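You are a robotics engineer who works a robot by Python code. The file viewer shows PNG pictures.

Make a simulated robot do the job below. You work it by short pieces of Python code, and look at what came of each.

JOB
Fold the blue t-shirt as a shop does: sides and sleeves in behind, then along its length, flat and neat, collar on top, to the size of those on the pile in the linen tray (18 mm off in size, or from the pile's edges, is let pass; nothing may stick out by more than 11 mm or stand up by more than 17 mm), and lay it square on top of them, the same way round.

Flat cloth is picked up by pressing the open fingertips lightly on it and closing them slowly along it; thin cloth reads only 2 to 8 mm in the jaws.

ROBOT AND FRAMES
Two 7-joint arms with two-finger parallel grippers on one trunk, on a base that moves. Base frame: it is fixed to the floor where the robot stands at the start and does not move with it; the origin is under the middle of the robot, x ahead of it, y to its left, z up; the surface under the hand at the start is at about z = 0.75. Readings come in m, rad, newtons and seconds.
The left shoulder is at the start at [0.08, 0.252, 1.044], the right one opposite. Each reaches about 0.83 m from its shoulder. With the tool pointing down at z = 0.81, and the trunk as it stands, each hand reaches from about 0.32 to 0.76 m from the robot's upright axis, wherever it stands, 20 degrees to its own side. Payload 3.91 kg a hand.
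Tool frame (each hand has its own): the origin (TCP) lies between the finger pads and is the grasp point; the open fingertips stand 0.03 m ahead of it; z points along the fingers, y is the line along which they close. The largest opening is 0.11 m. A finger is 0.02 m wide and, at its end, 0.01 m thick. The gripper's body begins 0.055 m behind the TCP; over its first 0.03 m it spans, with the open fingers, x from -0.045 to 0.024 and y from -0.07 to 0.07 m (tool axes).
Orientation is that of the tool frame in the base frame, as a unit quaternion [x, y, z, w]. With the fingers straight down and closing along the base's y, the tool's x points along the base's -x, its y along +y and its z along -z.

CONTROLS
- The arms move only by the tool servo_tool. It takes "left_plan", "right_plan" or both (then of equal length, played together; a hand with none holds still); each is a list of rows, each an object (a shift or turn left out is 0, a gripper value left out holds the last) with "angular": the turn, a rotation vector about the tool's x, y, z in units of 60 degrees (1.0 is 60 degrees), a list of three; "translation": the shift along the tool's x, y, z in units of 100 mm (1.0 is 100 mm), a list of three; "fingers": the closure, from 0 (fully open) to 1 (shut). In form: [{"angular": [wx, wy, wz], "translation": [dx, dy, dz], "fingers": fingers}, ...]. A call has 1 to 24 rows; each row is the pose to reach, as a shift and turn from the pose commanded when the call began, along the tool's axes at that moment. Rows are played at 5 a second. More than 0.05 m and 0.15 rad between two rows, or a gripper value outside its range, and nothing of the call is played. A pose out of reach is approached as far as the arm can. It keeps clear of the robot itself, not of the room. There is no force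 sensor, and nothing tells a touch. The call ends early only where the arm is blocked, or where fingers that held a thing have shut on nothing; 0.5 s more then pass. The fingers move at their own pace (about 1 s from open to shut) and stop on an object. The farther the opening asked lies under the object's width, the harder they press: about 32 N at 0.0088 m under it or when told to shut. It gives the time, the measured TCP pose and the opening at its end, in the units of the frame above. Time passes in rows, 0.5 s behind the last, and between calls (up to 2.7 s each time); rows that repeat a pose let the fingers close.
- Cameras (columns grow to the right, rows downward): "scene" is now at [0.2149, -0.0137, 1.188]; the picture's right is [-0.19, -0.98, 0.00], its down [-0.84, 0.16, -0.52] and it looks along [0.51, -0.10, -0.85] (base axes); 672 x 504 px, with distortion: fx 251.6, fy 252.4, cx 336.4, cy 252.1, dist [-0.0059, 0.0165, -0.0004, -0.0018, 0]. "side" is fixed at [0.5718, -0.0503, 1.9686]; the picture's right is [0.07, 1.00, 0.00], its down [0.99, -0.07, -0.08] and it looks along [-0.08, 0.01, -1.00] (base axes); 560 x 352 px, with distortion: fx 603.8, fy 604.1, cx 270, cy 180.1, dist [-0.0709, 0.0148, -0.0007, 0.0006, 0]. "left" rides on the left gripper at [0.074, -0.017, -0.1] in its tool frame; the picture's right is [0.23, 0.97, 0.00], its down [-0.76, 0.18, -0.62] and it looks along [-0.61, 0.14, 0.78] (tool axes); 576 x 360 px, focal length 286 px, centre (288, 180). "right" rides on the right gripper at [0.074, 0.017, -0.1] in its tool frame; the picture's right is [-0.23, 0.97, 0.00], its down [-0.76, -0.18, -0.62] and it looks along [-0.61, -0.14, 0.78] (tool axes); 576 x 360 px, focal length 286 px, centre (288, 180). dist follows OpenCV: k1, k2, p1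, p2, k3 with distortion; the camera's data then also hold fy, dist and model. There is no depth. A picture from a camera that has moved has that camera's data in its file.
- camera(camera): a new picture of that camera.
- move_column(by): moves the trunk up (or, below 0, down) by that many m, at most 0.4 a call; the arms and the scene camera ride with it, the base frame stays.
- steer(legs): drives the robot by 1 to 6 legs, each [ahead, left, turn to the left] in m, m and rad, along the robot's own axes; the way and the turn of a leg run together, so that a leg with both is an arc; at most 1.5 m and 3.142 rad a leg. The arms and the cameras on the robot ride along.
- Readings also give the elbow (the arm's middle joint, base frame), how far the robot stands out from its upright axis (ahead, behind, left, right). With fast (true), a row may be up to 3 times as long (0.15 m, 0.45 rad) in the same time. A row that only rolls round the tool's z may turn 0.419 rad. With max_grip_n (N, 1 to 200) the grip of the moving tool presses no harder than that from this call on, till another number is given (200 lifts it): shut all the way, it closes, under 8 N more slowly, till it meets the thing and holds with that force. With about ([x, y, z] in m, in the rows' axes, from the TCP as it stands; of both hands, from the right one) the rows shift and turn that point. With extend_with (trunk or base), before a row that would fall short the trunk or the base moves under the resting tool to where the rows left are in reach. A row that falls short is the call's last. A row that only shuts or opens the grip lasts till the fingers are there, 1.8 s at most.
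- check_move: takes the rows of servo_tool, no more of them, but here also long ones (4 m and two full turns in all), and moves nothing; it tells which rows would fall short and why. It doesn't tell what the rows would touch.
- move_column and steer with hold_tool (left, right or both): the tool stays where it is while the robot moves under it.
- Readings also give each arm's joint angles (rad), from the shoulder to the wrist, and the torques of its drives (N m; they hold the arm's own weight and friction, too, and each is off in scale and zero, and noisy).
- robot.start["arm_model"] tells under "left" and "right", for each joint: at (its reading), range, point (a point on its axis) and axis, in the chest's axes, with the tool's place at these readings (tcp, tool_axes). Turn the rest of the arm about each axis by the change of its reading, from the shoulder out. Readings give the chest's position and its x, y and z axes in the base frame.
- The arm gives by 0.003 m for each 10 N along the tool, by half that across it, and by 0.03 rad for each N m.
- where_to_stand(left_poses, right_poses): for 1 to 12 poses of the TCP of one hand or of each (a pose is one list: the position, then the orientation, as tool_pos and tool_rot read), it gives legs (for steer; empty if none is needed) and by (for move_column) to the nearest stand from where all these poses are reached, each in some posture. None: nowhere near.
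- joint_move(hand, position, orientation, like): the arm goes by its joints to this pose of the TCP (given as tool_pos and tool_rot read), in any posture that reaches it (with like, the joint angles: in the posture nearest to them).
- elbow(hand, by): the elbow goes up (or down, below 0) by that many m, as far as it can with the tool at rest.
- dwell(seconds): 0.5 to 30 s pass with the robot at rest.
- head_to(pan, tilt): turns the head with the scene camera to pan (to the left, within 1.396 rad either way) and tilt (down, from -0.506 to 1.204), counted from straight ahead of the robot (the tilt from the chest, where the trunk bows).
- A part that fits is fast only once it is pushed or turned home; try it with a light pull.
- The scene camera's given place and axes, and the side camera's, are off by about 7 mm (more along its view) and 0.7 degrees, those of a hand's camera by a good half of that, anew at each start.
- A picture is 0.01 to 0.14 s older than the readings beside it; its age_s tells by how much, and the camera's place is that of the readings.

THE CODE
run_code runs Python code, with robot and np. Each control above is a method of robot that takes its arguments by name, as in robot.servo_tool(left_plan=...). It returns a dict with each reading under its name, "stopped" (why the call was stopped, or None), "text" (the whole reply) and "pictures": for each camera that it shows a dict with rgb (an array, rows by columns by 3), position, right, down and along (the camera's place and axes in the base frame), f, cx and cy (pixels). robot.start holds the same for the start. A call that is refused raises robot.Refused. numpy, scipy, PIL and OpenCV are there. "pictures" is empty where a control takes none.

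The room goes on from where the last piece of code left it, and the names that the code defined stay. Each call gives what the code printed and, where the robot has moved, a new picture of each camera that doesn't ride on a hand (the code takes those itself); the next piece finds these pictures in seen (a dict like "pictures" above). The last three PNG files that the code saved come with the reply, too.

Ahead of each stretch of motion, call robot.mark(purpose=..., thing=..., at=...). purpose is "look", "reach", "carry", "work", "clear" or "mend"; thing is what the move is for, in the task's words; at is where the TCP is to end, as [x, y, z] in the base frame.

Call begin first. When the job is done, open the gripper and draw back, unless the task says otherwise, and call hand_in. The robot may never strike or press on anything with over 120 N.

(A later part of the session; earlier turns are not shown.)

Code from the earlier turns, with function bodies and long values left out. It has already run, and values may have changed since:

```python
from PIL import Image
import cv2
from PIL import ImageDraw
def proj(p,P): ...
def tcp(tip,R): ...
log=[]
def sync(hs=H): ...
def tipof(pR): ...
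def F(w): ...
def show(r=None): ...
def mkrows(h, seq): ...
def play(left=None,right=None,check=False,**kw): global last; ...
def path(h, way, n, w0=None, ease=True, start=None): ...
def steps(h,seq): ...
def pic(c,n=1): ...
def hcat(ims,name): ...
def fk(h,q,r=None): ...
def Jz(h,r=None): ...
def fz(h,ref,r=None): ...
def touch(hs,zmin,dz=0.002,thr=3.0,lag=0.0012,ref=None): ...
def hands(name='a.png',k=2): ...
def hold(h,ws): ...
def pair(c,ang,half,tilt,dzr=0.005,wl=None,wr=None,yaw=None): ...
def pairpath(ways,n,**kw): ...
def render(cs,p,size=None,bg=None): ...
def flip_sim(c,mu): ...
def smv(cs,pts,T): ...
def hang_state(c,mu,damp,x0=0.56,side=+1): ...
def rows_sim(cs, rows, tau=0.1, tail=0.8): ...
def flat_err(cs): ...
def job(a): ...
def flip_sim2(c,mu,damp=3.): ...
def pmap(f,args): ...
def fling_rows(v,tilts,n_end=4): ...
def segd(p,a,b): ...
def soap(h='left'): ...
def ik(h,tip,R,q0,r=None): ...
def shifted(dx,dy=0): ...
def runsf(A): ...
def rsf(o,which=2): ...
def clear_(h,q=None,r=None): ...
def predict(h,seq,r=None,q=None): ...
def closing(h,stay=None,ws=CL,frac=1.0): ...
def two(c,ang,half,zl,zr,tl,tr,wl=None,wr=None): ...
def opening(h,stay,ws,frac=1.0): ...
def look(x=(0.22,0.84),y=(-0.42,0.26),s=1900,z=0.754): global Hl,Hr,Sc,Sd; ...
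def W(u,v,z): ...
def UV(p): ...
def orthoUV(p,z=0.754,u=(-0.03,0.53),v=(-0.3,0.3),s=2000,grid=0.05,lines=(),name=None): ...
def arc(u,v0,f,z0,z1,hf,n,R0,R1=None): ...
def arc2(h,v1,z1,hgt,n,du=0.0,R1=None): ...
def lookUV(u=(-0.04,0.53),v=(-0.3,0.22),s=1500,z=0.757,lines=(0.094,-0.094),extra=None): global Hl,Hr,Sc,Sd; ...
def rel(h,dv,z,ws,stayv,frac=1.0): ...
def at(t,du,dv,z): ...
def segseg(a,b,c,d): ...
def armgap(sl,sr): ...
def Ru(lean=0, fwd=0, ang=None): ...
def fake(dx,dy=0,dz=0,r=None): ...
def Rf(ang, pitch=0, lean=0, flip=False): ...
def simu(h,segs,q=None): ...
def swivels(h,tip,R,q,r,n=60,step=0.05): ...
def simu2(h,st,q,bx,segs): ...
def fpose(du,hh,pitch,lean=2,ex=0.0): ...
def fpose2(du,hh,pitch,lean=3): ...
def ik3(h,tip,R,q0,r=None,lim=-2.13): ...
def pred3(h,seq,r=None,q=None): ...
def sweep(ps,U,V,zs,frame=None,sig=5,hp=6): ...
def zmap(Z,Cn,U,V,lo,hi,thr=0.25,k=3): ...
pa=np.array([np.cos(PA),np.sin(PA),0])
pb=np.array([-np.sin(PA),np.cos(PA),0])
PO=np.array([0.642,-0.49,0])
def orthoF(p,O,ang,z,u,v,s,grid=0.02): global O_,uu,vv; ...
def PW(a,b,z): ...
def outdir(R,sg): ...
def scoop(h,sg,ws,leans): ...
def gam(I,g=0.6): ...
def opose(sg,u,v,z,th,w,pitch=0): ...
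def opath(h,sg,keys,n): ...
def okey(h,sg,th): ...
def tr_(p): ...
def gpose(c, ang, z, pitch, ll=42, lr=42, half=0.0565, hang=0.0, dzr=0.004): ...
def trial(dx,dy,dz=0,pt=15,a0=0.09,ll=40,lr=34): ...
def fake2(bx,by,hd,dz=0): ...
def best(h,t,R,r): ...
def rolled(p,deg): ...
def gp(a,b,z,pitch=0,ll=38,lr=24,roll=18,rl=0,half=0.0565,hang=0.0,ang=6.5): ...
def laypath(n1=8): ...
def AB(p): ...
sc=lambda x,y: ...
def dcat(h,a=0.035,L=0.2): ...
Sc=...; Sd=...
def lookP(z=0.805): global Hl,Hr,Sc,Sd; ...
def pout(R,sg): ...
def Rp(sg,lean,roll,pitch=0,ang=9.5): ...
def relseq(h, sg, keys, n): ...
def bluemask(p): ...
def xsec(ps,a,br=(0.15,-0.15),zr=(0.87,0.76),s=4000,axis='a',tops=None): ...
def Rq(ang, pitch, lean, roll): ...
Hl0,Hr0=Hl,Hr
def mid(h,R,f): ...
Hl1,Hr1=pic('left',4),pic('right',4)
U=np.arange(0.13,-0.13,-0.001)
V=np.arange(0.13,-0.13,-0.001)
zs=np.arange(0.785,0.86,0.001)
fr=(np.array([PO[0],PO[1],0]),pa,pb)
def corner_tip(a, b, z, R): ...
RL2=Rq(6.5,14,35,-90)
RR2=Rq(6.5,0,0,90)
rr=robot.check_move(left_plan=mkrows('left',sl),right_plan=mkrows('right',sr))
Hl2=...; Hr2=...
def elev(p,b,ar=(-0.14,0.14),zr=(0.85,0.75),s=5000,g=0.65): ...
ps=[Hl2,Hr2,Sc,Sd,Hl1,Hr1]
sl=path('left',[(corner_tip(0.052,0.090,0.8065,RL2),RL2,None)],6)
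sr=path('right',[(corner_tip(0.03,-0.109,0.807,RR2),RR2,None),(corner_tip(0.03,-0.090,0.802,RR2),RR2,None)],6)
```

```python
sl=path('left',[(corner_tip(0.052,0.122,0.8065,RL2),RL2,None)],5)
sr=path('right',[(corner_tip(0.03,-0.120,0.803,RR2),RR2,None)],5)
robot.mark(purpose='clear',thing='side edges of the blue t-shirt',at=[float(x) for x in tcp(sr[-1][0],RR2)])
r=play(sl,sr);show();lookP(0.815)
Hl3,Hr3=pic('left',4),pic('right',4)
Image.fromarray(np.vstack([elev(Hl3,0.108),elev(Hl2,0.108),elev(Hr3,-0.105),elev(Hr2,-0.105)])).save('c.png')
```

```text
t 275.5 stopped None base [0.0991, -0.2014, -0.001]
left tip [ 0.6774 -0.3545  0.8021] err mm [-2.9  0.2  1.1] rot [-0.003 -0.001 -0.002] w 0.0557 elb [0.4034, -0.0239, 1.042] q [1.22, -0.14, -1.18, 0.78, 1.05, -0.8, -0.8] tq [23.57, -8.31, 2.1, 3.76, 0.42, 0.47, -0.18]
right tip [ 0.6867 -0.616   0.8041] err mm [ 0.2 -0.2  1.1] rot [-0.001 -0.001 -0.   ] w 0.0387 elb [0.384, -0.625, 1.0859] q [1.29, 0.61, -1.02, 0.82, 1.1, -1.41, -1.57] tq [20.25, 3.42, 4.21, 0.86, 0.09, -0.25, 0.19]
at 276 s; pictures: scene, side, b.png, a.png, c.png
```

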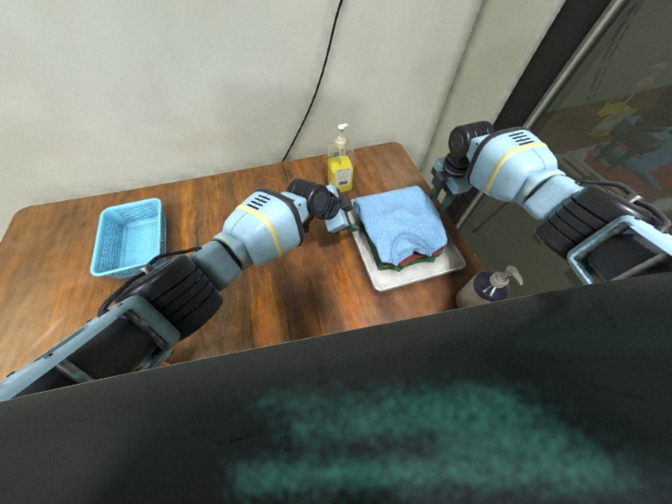

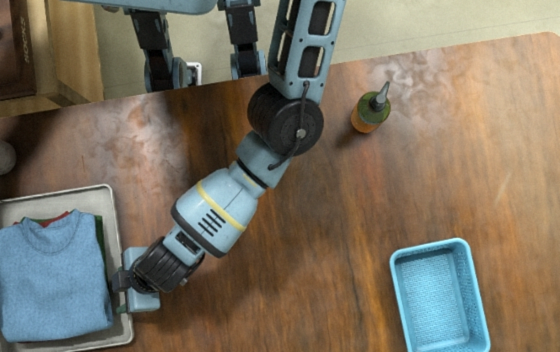

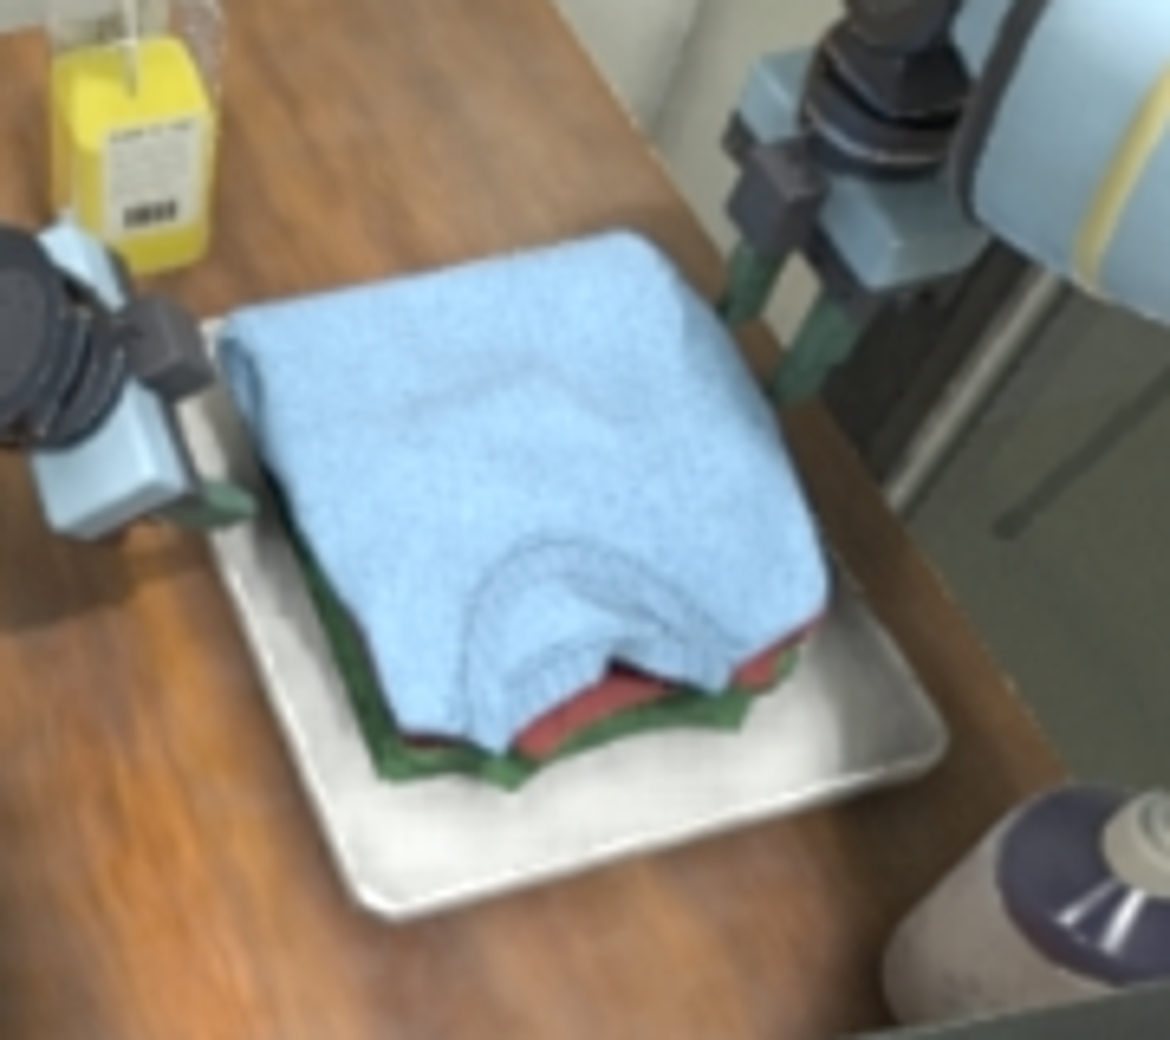

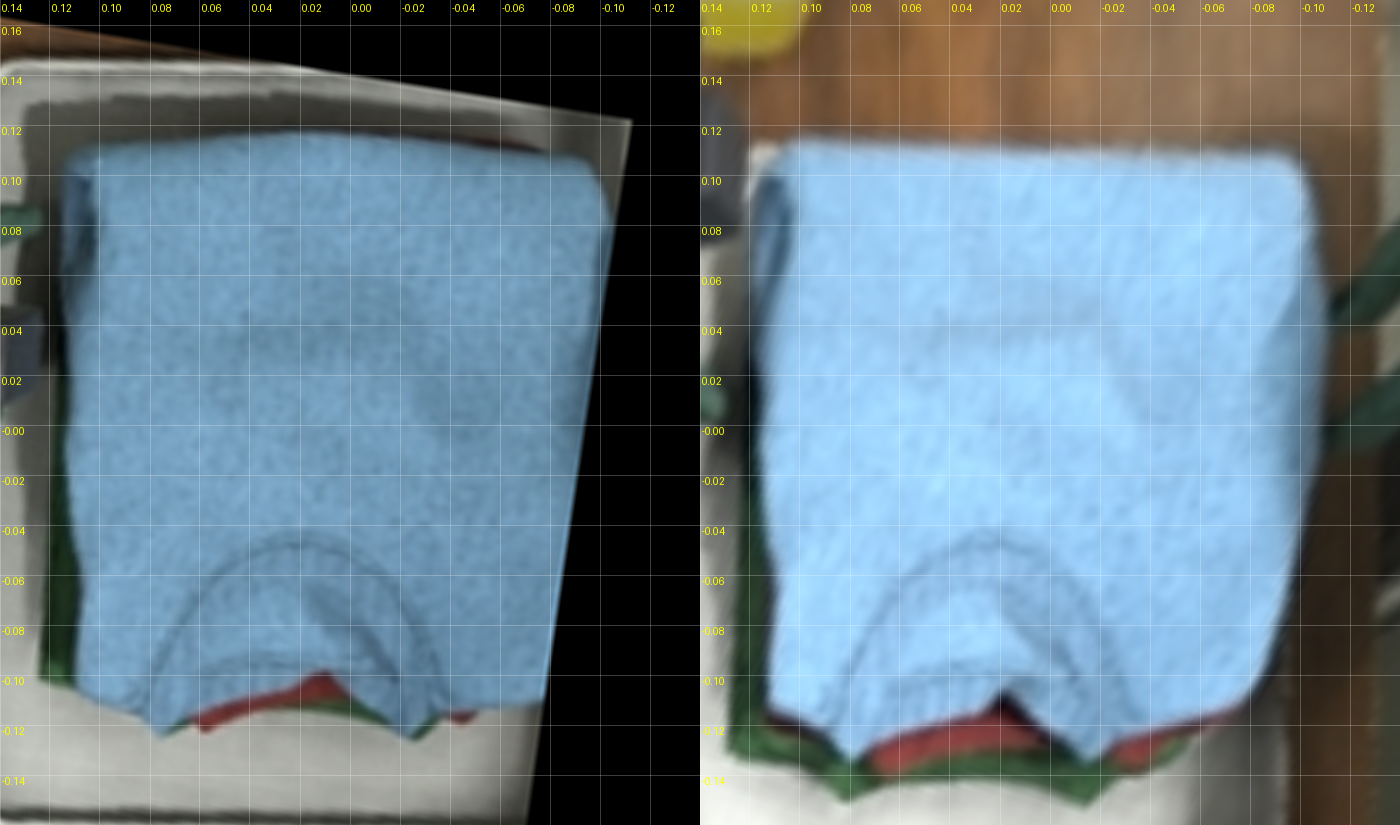

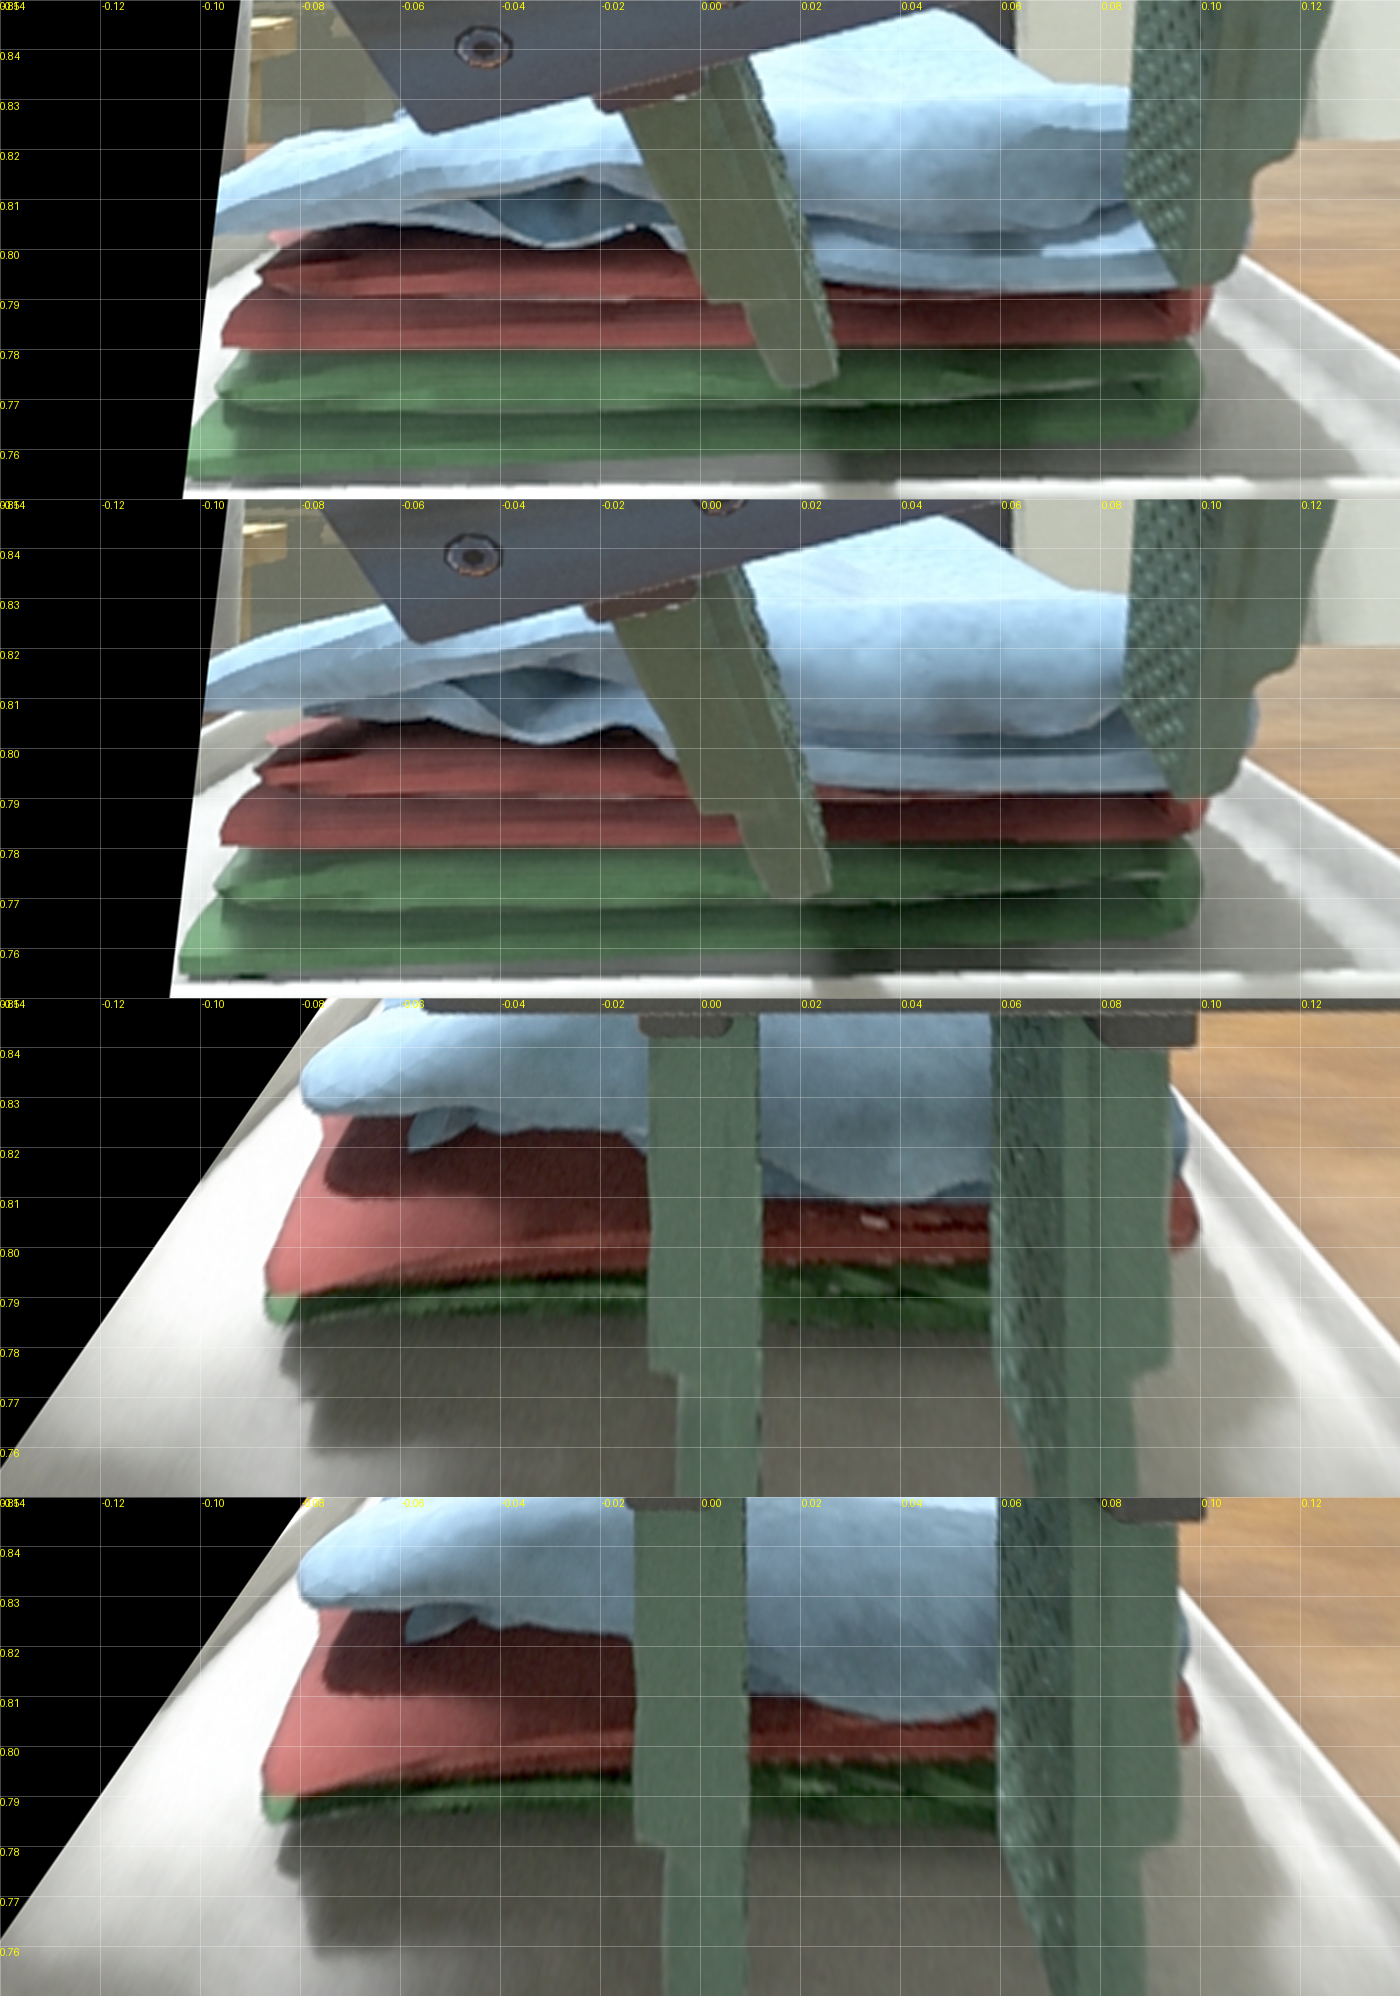

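```python
print([(round(l['time_s']),round(l['left_grip_width']*1000,1),round(l['right_grip_width']*1000,1)) for l in log if l['time_s']>190 and min(l['left_grip_width'],l['right_grip_width'])<0.025])
Sc3=pic('scene',16);Sd3=pic('side',16)
Z,Cn,_=sweep([Sc3,Sd3],U,V,zs,frame=fr,sig=9,hp=6)
zmap(Z,Cn,U,V,0.795,0.845,thr=0.2,k=4).save('a.png')
```

```text
[(197, 5.1, 4.8), (203, 5.1, 4.8), (220, 6.7, 6.7), (222, 3.8, 6.7), (230, 7.7, 85.8), (232, 7.4, 48.3), (233, 7.4, 7.7), (235, 7.4, 7.4), (246, 7.4, 7.4), (249, 7.4, 7.4), (252, 7.4, 7.4), (256, 7.4, 7.4), (258, 7.7, 7.7)]
at 276 s; pictures: a.png
```

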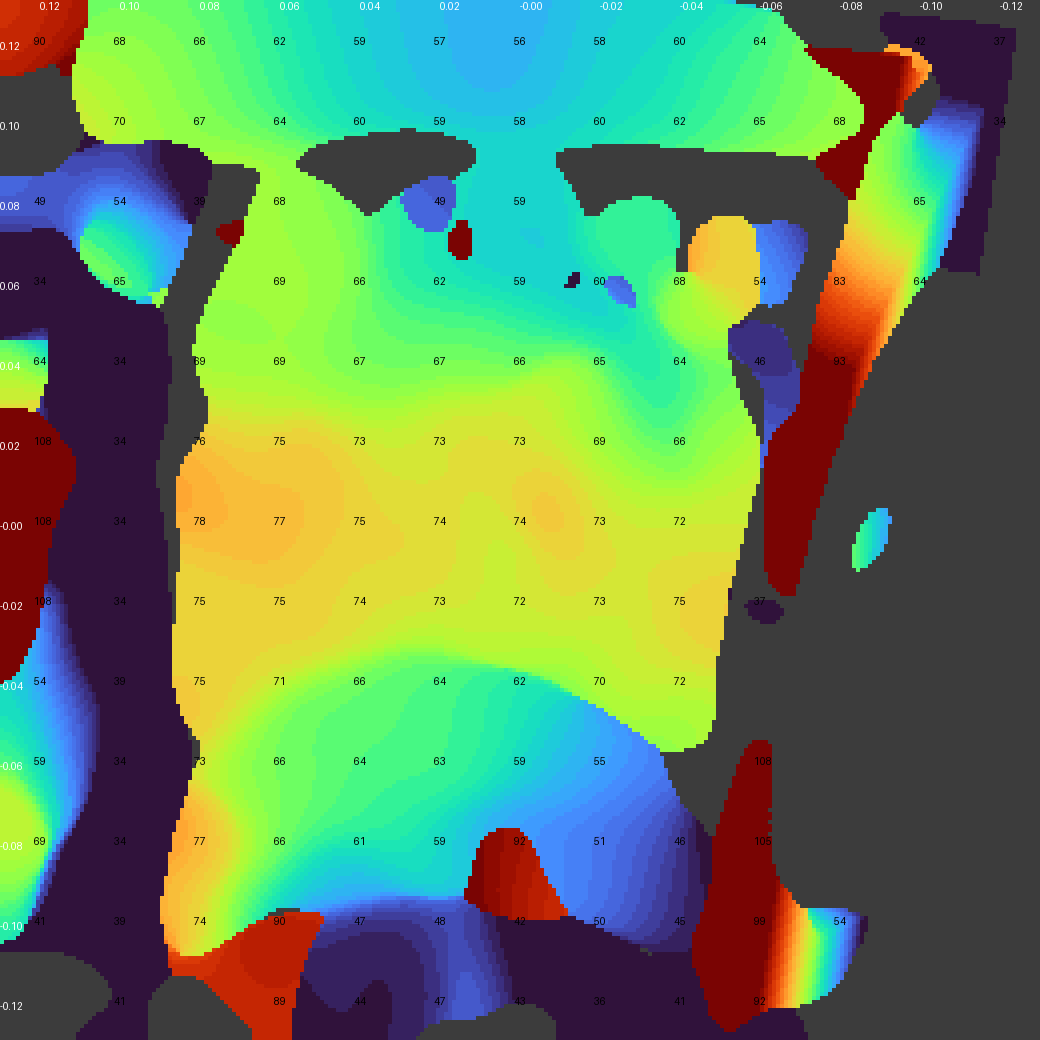

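```python
for lean,pitch in ((35,22),(35,25),(38,24),(32,26)):
    RL3=Rq(6.5,pitch,lean,-90)
    s=path('left',[(corner_tip(0.078,0.122,0.797,RL3),RL3,0.0),(corner_tip(0.078,0.085,0.7965,RL3),RL3,0.0)],12)
    c,e,q,em=pred3('left',s);print(lean,pitch,min(c),e,q,em)
```

```text
35 22 0.188 [ 0.392 -0.106  1.083] [ 1.31 -0.4  -1.18  0.21  1.23 -0.56 -1.16] 0.0675
35 25 0.188 [ 0.391 -0.106  1.08 ] [ 1.29 -0.4  -1.13  0.2   1.15 -0.52 -1.17] 0.0277
38 24 0.19 [ 0.391 -0.105  1.08 ] [ 1.29 -0.4  -1.07  0.19  1.25 -0.51 -1.31] 0.0188
32 26 0.188 [ 0.391 -0.106  1.08 ] [ 1.3  -0.4  -1.19  0.23  1.05 -0.53 -1.02] 0.0299
at 276 s; pictures: none, as the robot has not moved
```

```python
for lean,pitch,roll in ((35,32,-90),(35,36,-100),(30,36,-100),(40,32,-100),(35,40,-110),(28,40,-110),(35,34,-60),(30,35,-30),(30,30,0),(25,35,0)):
    RL3=Rq(6.5,pitch,lean,roll)
    s=path('left',[(PW(0.072,0.130,0.797),RL3,0.0),(PW(0.075,0.095,0.797),RL3,0.0)],12)
    c,e,q,em=pred3('left',s);M=np.array([pa,pb,[0,0,1]])@RL3.as_matrix()
    print(lean,pitch,roll,min(c),e,q,em,'x',M[:,0].round(2),'y',M[:,1].round(2),'z',M[:,2].round(2))
```

```text
35 32 -90 0.199 [ 0.391 -0.062  1.045] [ 1.21 -0.25 -1.27  0.62  0.75 -0.52 -0.7 ] 0.0001 x [ 0.3   0.82 -0.49] y [ 0.85 -0.    0.53] z [ 0.43 -0.57 -0.69]
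35 36 -100 0.19 [ 0.386 -0.057  1.034] [ 1.17 -0.24 -1.24  0.67  0.58 -0.51 -0.45] 0.0 x [ 0.19  0.81 -0.56] y [0.86 0.14 0.5 ] z [ 0.48 -0.57 -0.66]
30 36 -100 0.202 [ 0.386 -0.07   1.042] [ 1.19 -0.28 -1.27  0.64  0.49 -0.59 -0.33] 0.0 x [ 0.15  0.85 -0.5 ] y [0.85 0.15 0.51] z [ 0.51 -0.5  -0.7 ]
40 32 -100 0.187 [ 0.388 -0.055  1.036] [ 1.17 -0.23 -1.19  0.62  0.88 -0.46 -0.73] 0.0001 x [ 0.19  0.75 -0.63] y [0.89 0.13 0.43] z [ 0.41 -0.64 -0.65]
35 40 -110 0.184 [ 0.377 -0.056  1.022] [ 1.12 -0.24 -1.18  0.71  0.4  -0.49 -0.24] 0.0 x [ 0.08  0.77 -0.63] y [0.85 0.28 0.45] z [ 0.53 -0.57 -0.63]
28 40 -110 0.199 [ 0.378 -0.073  1.034] [ 1.15 -0.29 -1.23  0.67  0.28 -0.61 -0.07] 0.0 x [ 0.02  0.83 -0.56] y [0.82 0.3  0.48] z [ 0.57 -0.47 -0.68]
35 34 -60 0.2 [ 0.397 -0.056  1.049] [ 1.25 -0.23 -1.42  0.65  0.75 -0.48 -1.09] 0.0002 x [ 0.69  0.71 -0.13] y [ 0.56 -0.41  0.72] z [ 0.46 -0.57 -0.68]
30 35 -30 0.213 [ 0.402 -0.068  1.064] [ 1.31 -0.27 -1.58  0.63  0.71 -0.52 -1.4 ] 0.0 x [0.85 0.43 0.29] y [ 0.16 -0.75  0.64] z [ 0.5  -0.5  -0.71]
30 30 0 0.207 [ 0.403 -0.078  1.075] [ 1.35 -0.3  -1.61  0.54  0.98 -0.52 -2.09] 0.0 x [ 0.87 -0.    0.5 ] y [-0.25 -0.87  0.43] z [ 0.43 -0.5  -0.75]
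25 35 0 0.214 [ 0.4   -0.087  1.078] [ 1.36 -0.33 -1.71  0.56  0.77 -0.58 -1.84] 0.0 x [ 0.82 -0.    0.57] y [-0.24 -0.91  0.35] z [ 0.52 -0.42 -0.74]
at 276 s; pictures: none, as the robot has not moved
```

```python
RL3=Rq(6.5,7,35,-90)
sl=path('left',[(corner_tip(0.012,0.120,0.817,RL3),RL3,None)],4)
sr=path('right',[(corner_tip(0.044,-0.114,0.810,RR2),RR2,None)],4)
sl+=path('left',[(corner_tip(0.012,0.086,0.812,RL3),RL3,None)],6,start=sl[-1][:2])
sr+=path('right',[(corner_tip(0.044,-0.079,0.8055,RR2),RR2,None)],6,start=sr[-1][:2])
print(steps('left',sl),pred3('left',sl),pred3('right',sr))
rr=robot.check_move(left_plan=mkrows('left',sl),right_plan=mkrows('right',sr));print(rr['text'])
if 'every row' in rr['text'] and pred3('left',sl)[3]<0.002:
    robot.mark(purpose='work',thing='square the side edges of the blue t-shirt',at=[float(x) for x in tcp(sr[-1][0],RR2)])
    r=play(sl,sr);show();lookP(0.815)
```

```text
(np.float64(0.012), 0.037) ([0.218, 0.212, 0.206, 0.203, 0.207, 0.214, 0.223, 0.232, 0.239, 0.239], array([ 0.398, -0.055,  1.05 ]), array([ 1.23, -0.24, -1.17,  0.71,  1.09, -0.87, -0.76]), np.float64(0.0002)) ([0.153, 0.155, 0.158, 0.159, 0.158, 0.157, 0.155, 0.153, 0.152, 0.151], array([ 0.394, -0.606,  1.083]), array([ 1.3 ,  0.55, -1.03,  0.84,  1.08, -1.43, -1.49]), np.float64(0.0001))
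every row is in reach
t 278.0 stopped None base [0.0991, -0.2014, -0.001]
left tip [ 0.6414 -0.3948  0.8071] err mm [-2.7  0.1  0.8] rot [ 0.    -0.003  0.003] w 0.0557 elb [0.4001, -0.05, 1.0489] q [1.23, -0.22, -1.2, 0.74, 1.1, -0.87, -0.72] tq [22.83, -8.93, 1.75, 4.25, 0.41, 0.43, -0.01]
right tip [ 0.6957 -0.5733  0.8065] err mm [-0.1  0.2  1. ] rot [-0.004 -0.002  0.003] w 0.0387 elb [0.394, -0.6071, 1.082] q [1.3, 0.55, -1.02, 0.85, 1.07, -1.43, -1.48] tq [20.04, 2.95, 4.31, 1.61, 0.28, -0.24, 0.24]
at 278 s; pictures: scene, side, c.png, b.png, a.png
```

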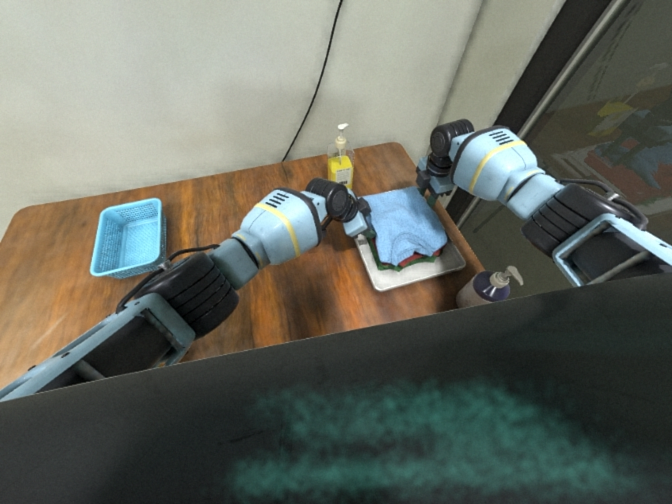

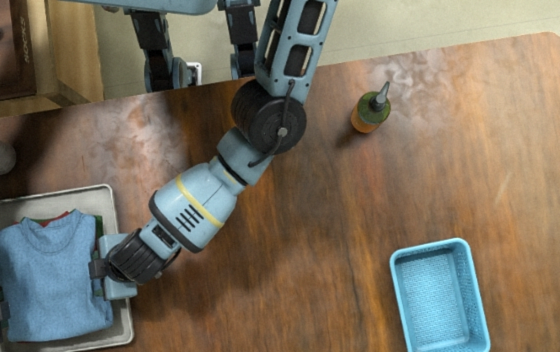

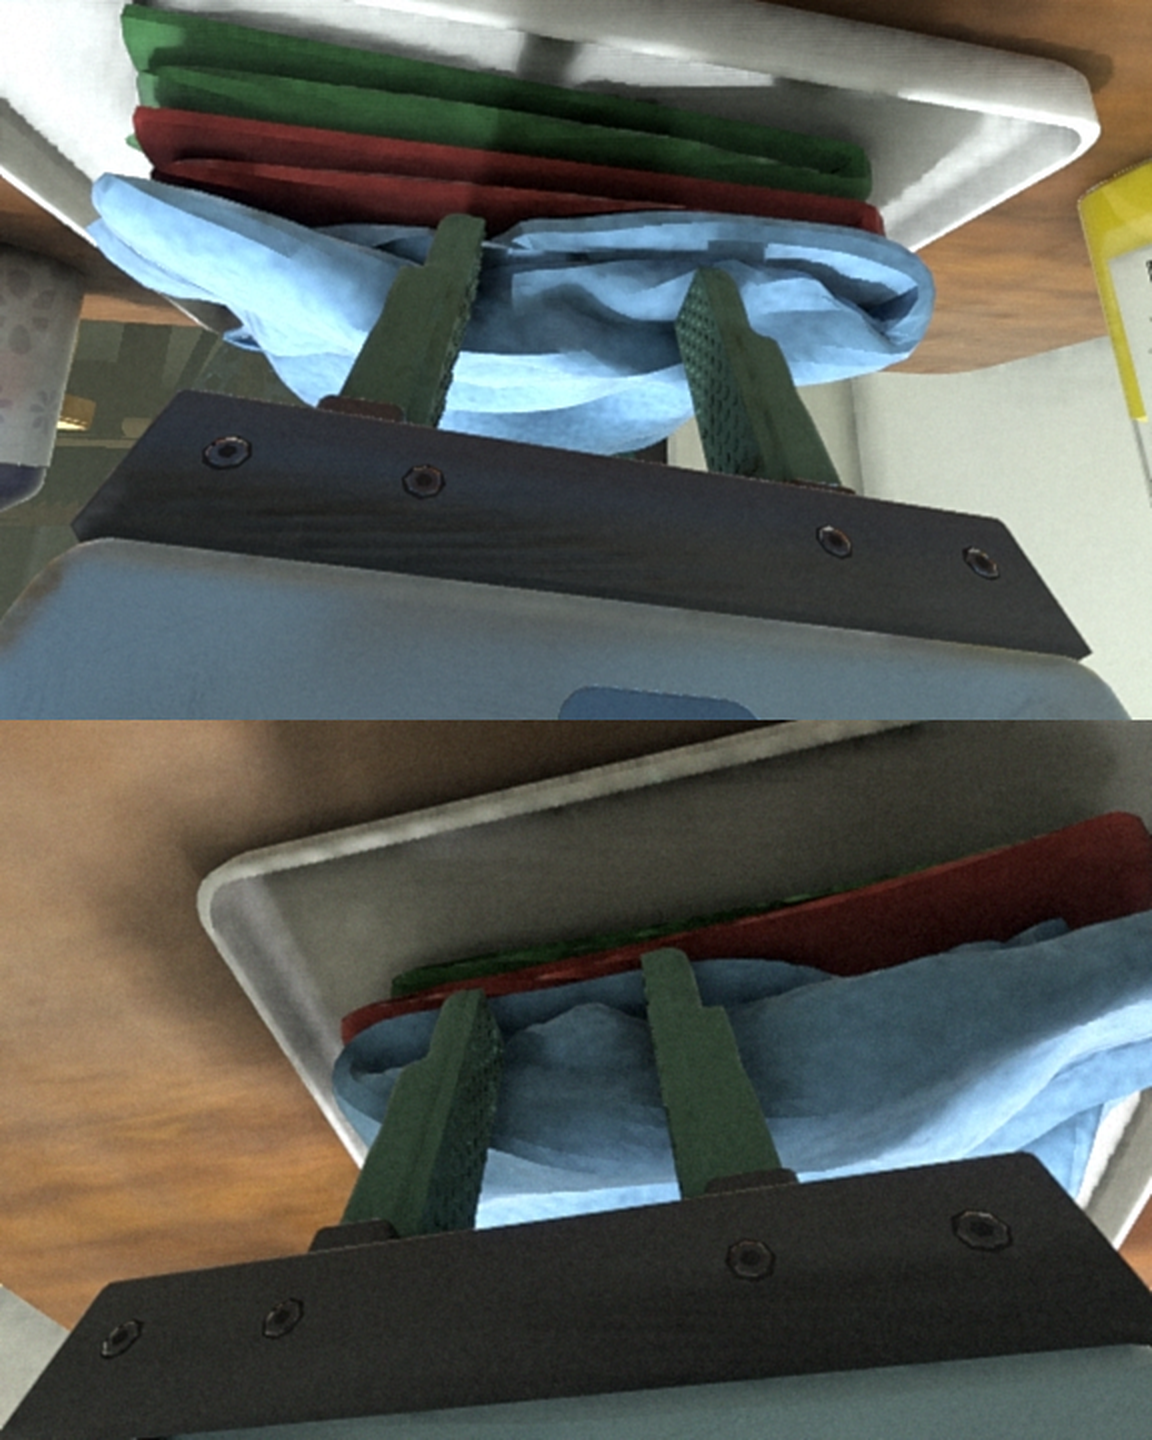

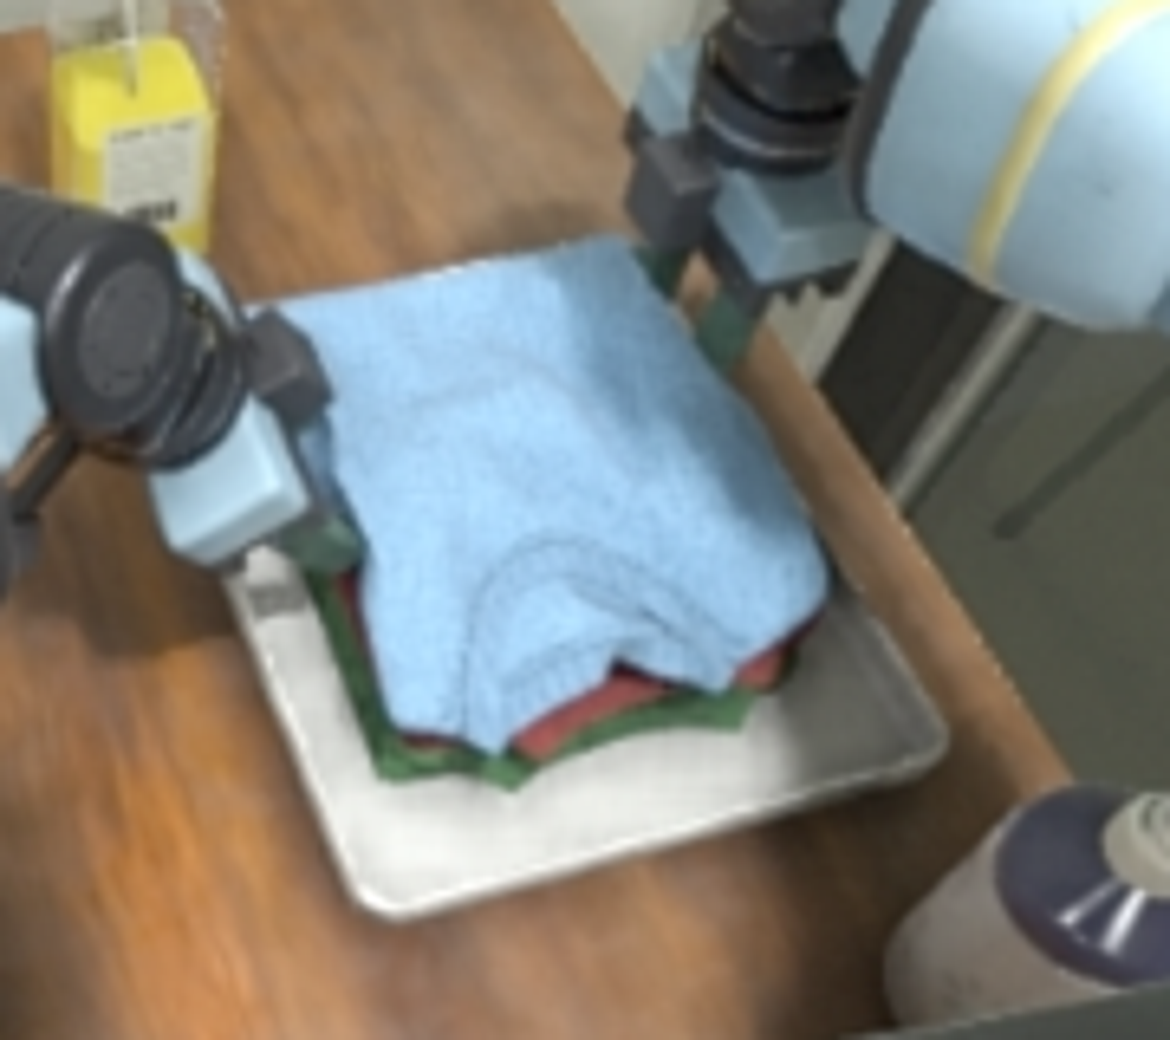

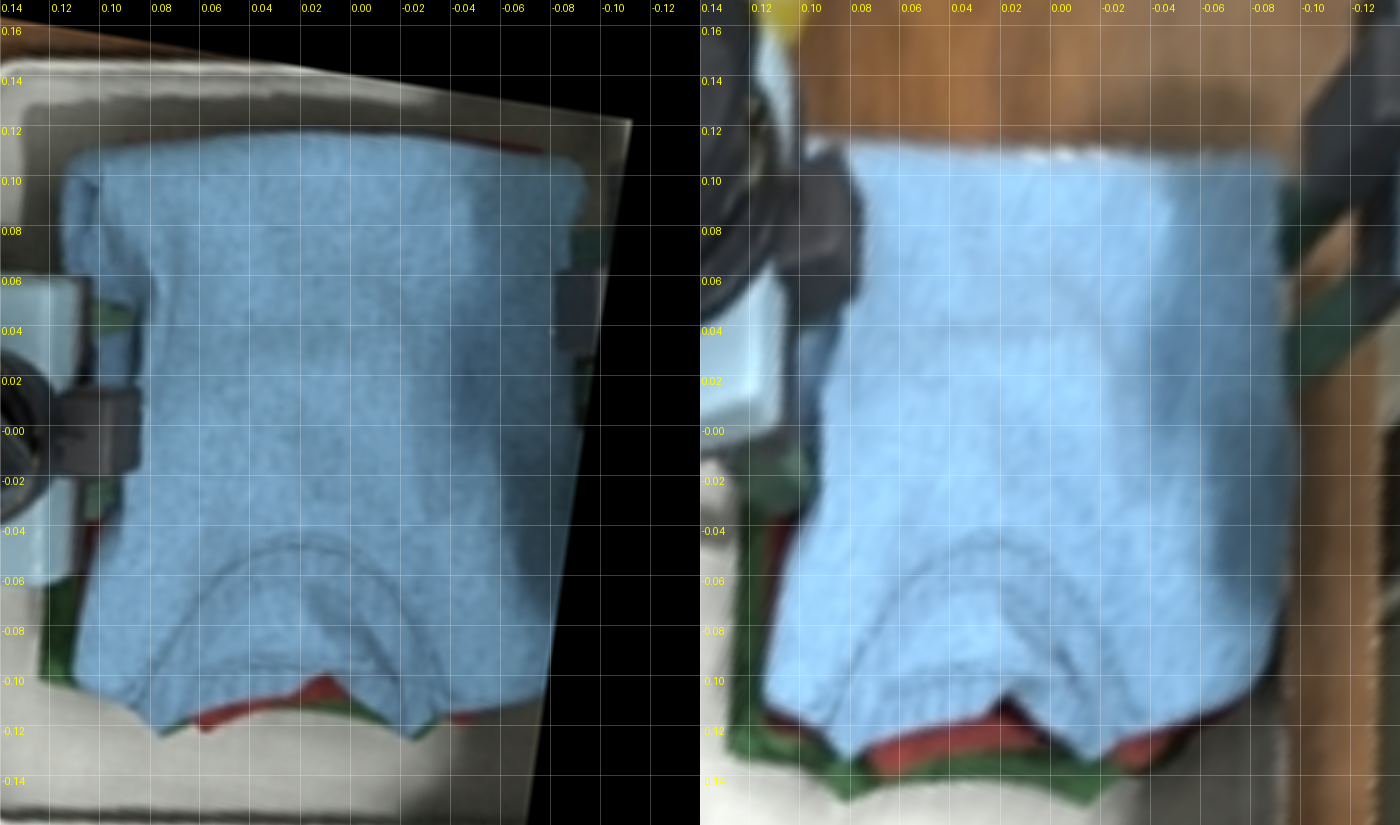

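```python
sl=path('left',[(corner_tip(0.012,0.116,0.812,RL3),RL3,None),(corner_tip(0.012,0.135,0.85,RL3),RL3,None)],9)
sr=path('right',[(corner_tip(0.044,-0.108,0.807,RR2),RR2,0.04),(corner_tip(0.036,-0.113,0.84,RR2),RR2,0.06),(PW(0.02,-0.095,0.868),RR2,0.09)],9)
robot.mark(purpose='reach',thing='raised right edge of the blue t-shirt',at=[float(x) for x in tcp(sr[-1][0],RR2)])
r=play(sl,sr);show();lookP(0.818)
Hl4,Hr4=pic('left',4),pic('right',4);Sc4,Sd4=Sc,Sd
```

```text
t 280.2 stopped None base [0.0991, -0.2014, -0.001]
left tip [ 0.6359 -0.3467  0.8456] err mm [-2.7 -0.5  1.3] rot [-0.    -0.003  0.005] w 0.0557 elb [0.41, 0.0201, 1.039] q [1.22, -0.0, -1.18, 1.11, 1.06, -1.0, -0.57] tq [23.41, -6.75, 3.14, 3.62, 0.26, 0.33, -0.07]
right tip [ 0.6721 -0.5824  0.8686] err mm [-0.7 -0.1  0.6] rot [-0.005 -0.006  0.003] w 0.0899 elb [0.3709, -0.6531, 1.1] q [1.31, 0.71, -1.01, 1.15, 1.13, -1.57, -1.36] tq [19.76, 3.34, 6.27, 1.25, 0.24, -0.24, 0.13]
at 280 s; pictures: scene, side, c.png, b.png, a.png
```

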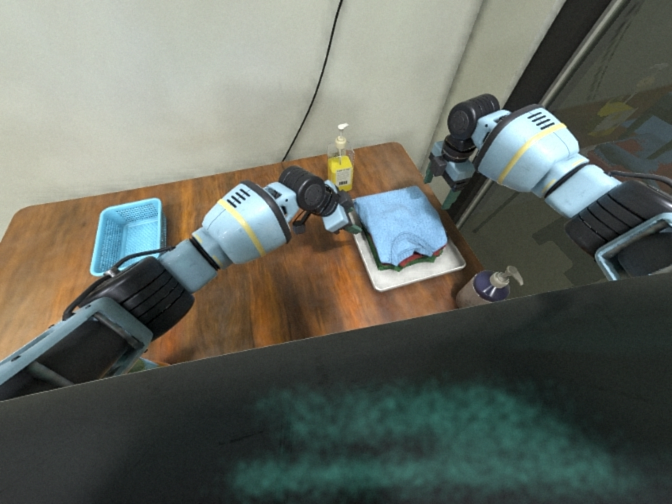

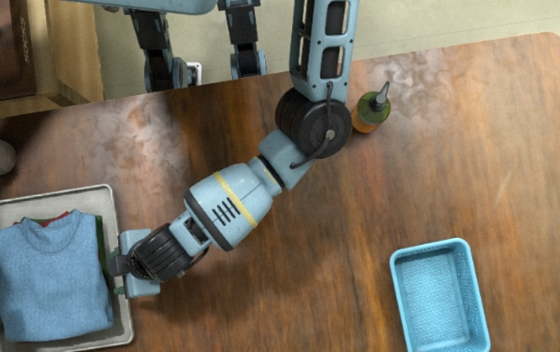

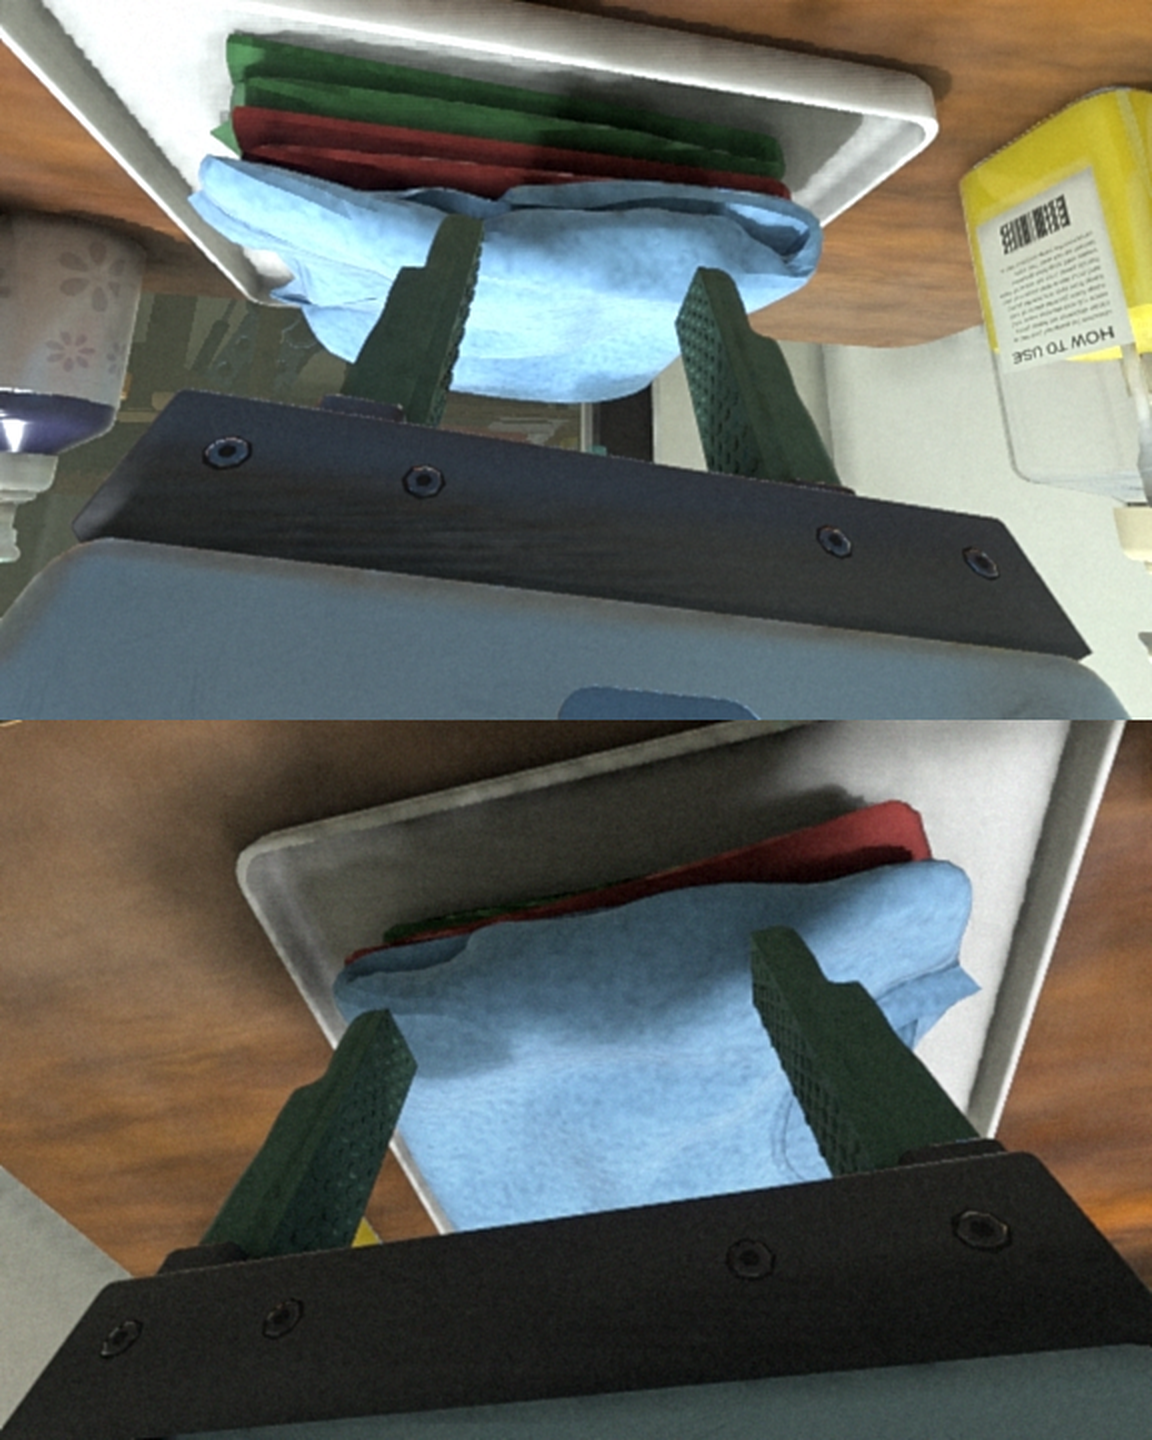

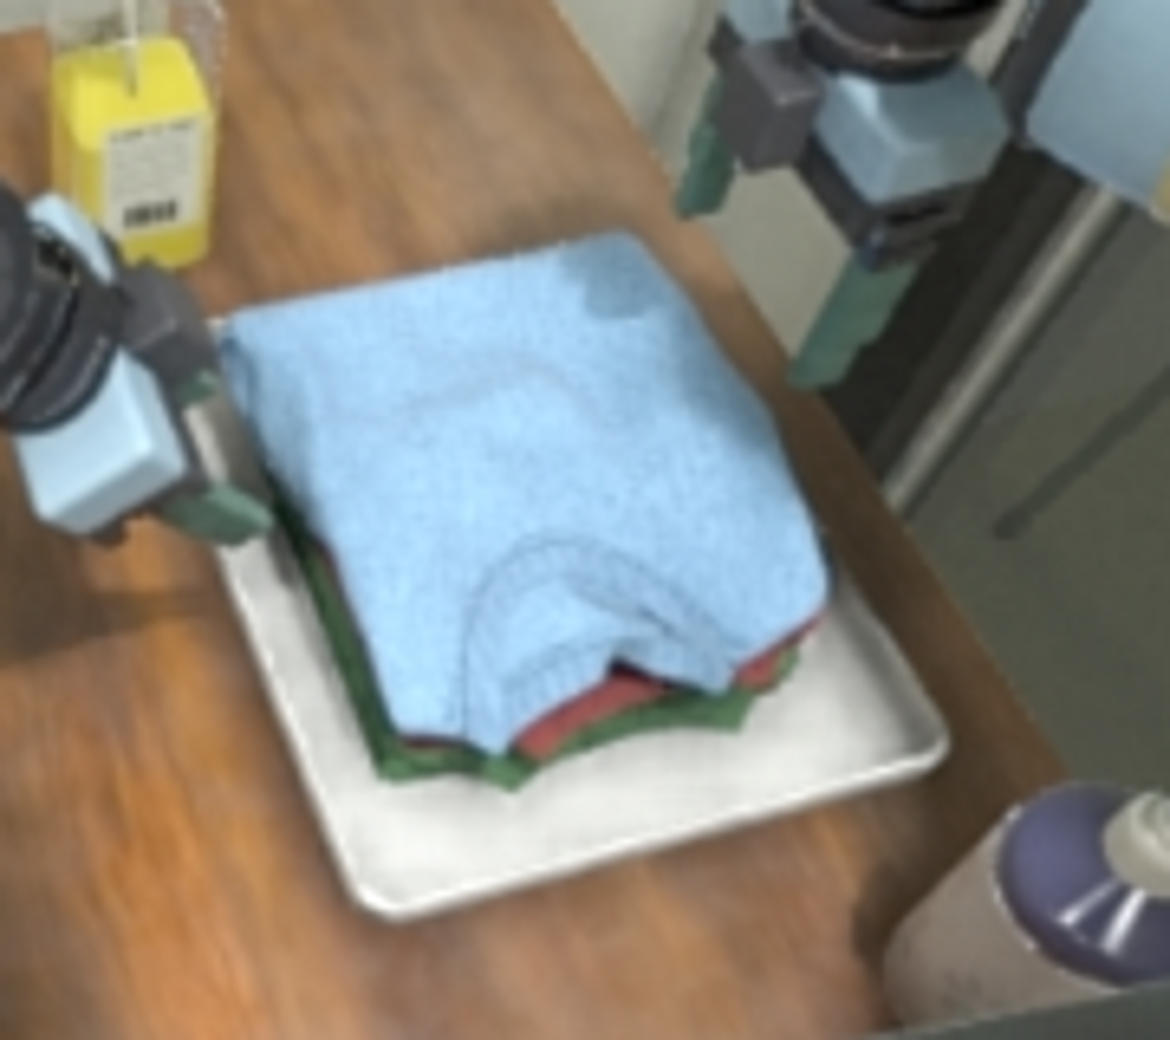

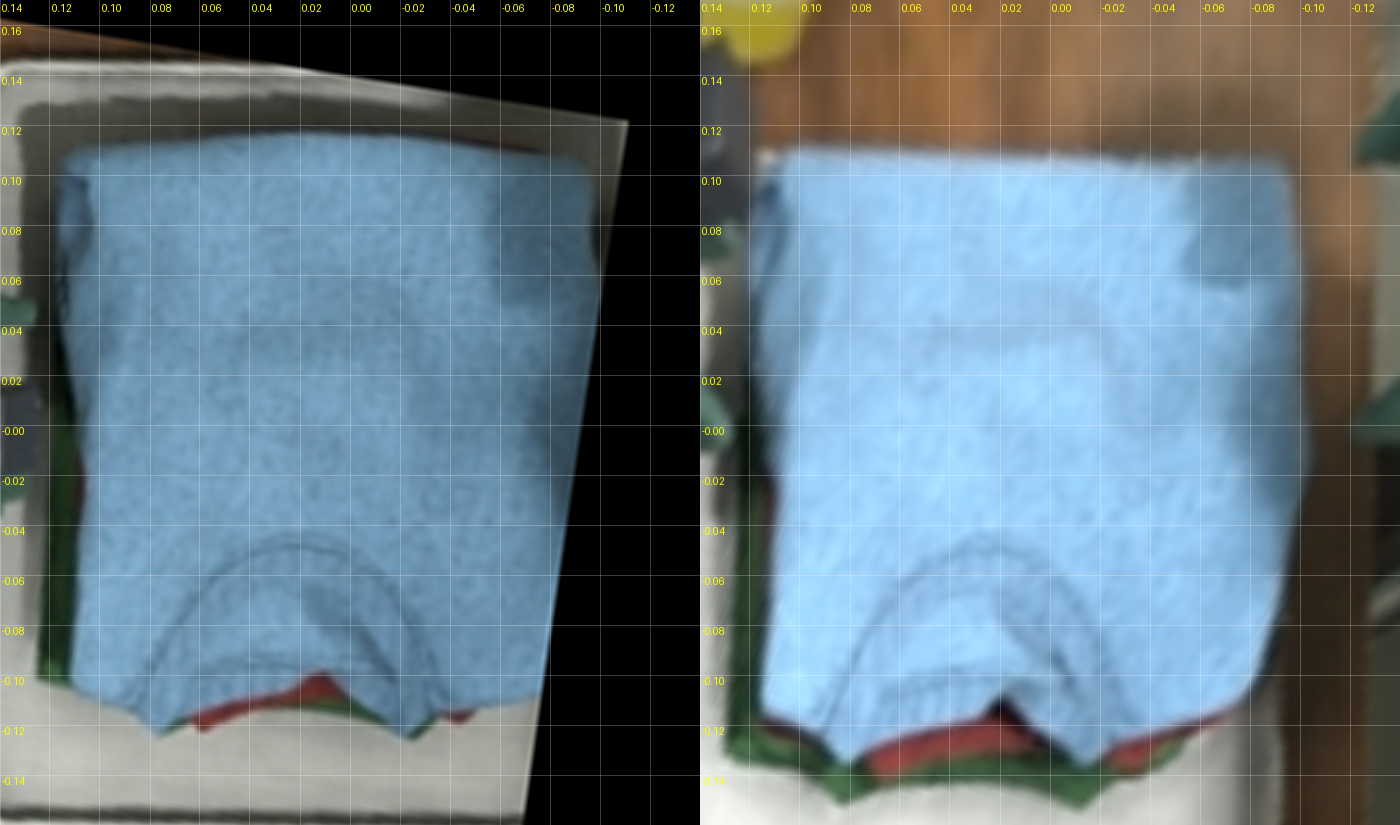

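```python
Image.fromarray(np.vstack([elev(Hl4,-0.08,ar=(-0.14,0.14),zr=(0.86,0.78)),elev(Hl4,0.09,zr=(0.85,0.77)),elev(Hr4,-0.09,zr=(0.86,0.78))])).save('a.png')
ps=[Hl4,Hr4,Sc4,Sd4]
Image.fromarray(np.vstack([xsec(ps,a,zr=(0.86,0.78)) for a in (0.06,0.03,0.0,-0.06)])).save('b.png')
outs=[]
for pp in ([Hr4,Sd4],[Hr4,Sc4],[Sc4,Sd4]):
    Z,Cn,_=sweep(pp,U,V,zs,frame=fr,sig=8,hp=5)
    outs.append(np.array(zmap(Z,Cn,U,V,0.795,0.845,thr=0.25,k=2)))
Image.fromarray(np.hstack(outs)).save('c.png')
```

```text
at 280 s; pictures: a.png, b.png, c.png
```

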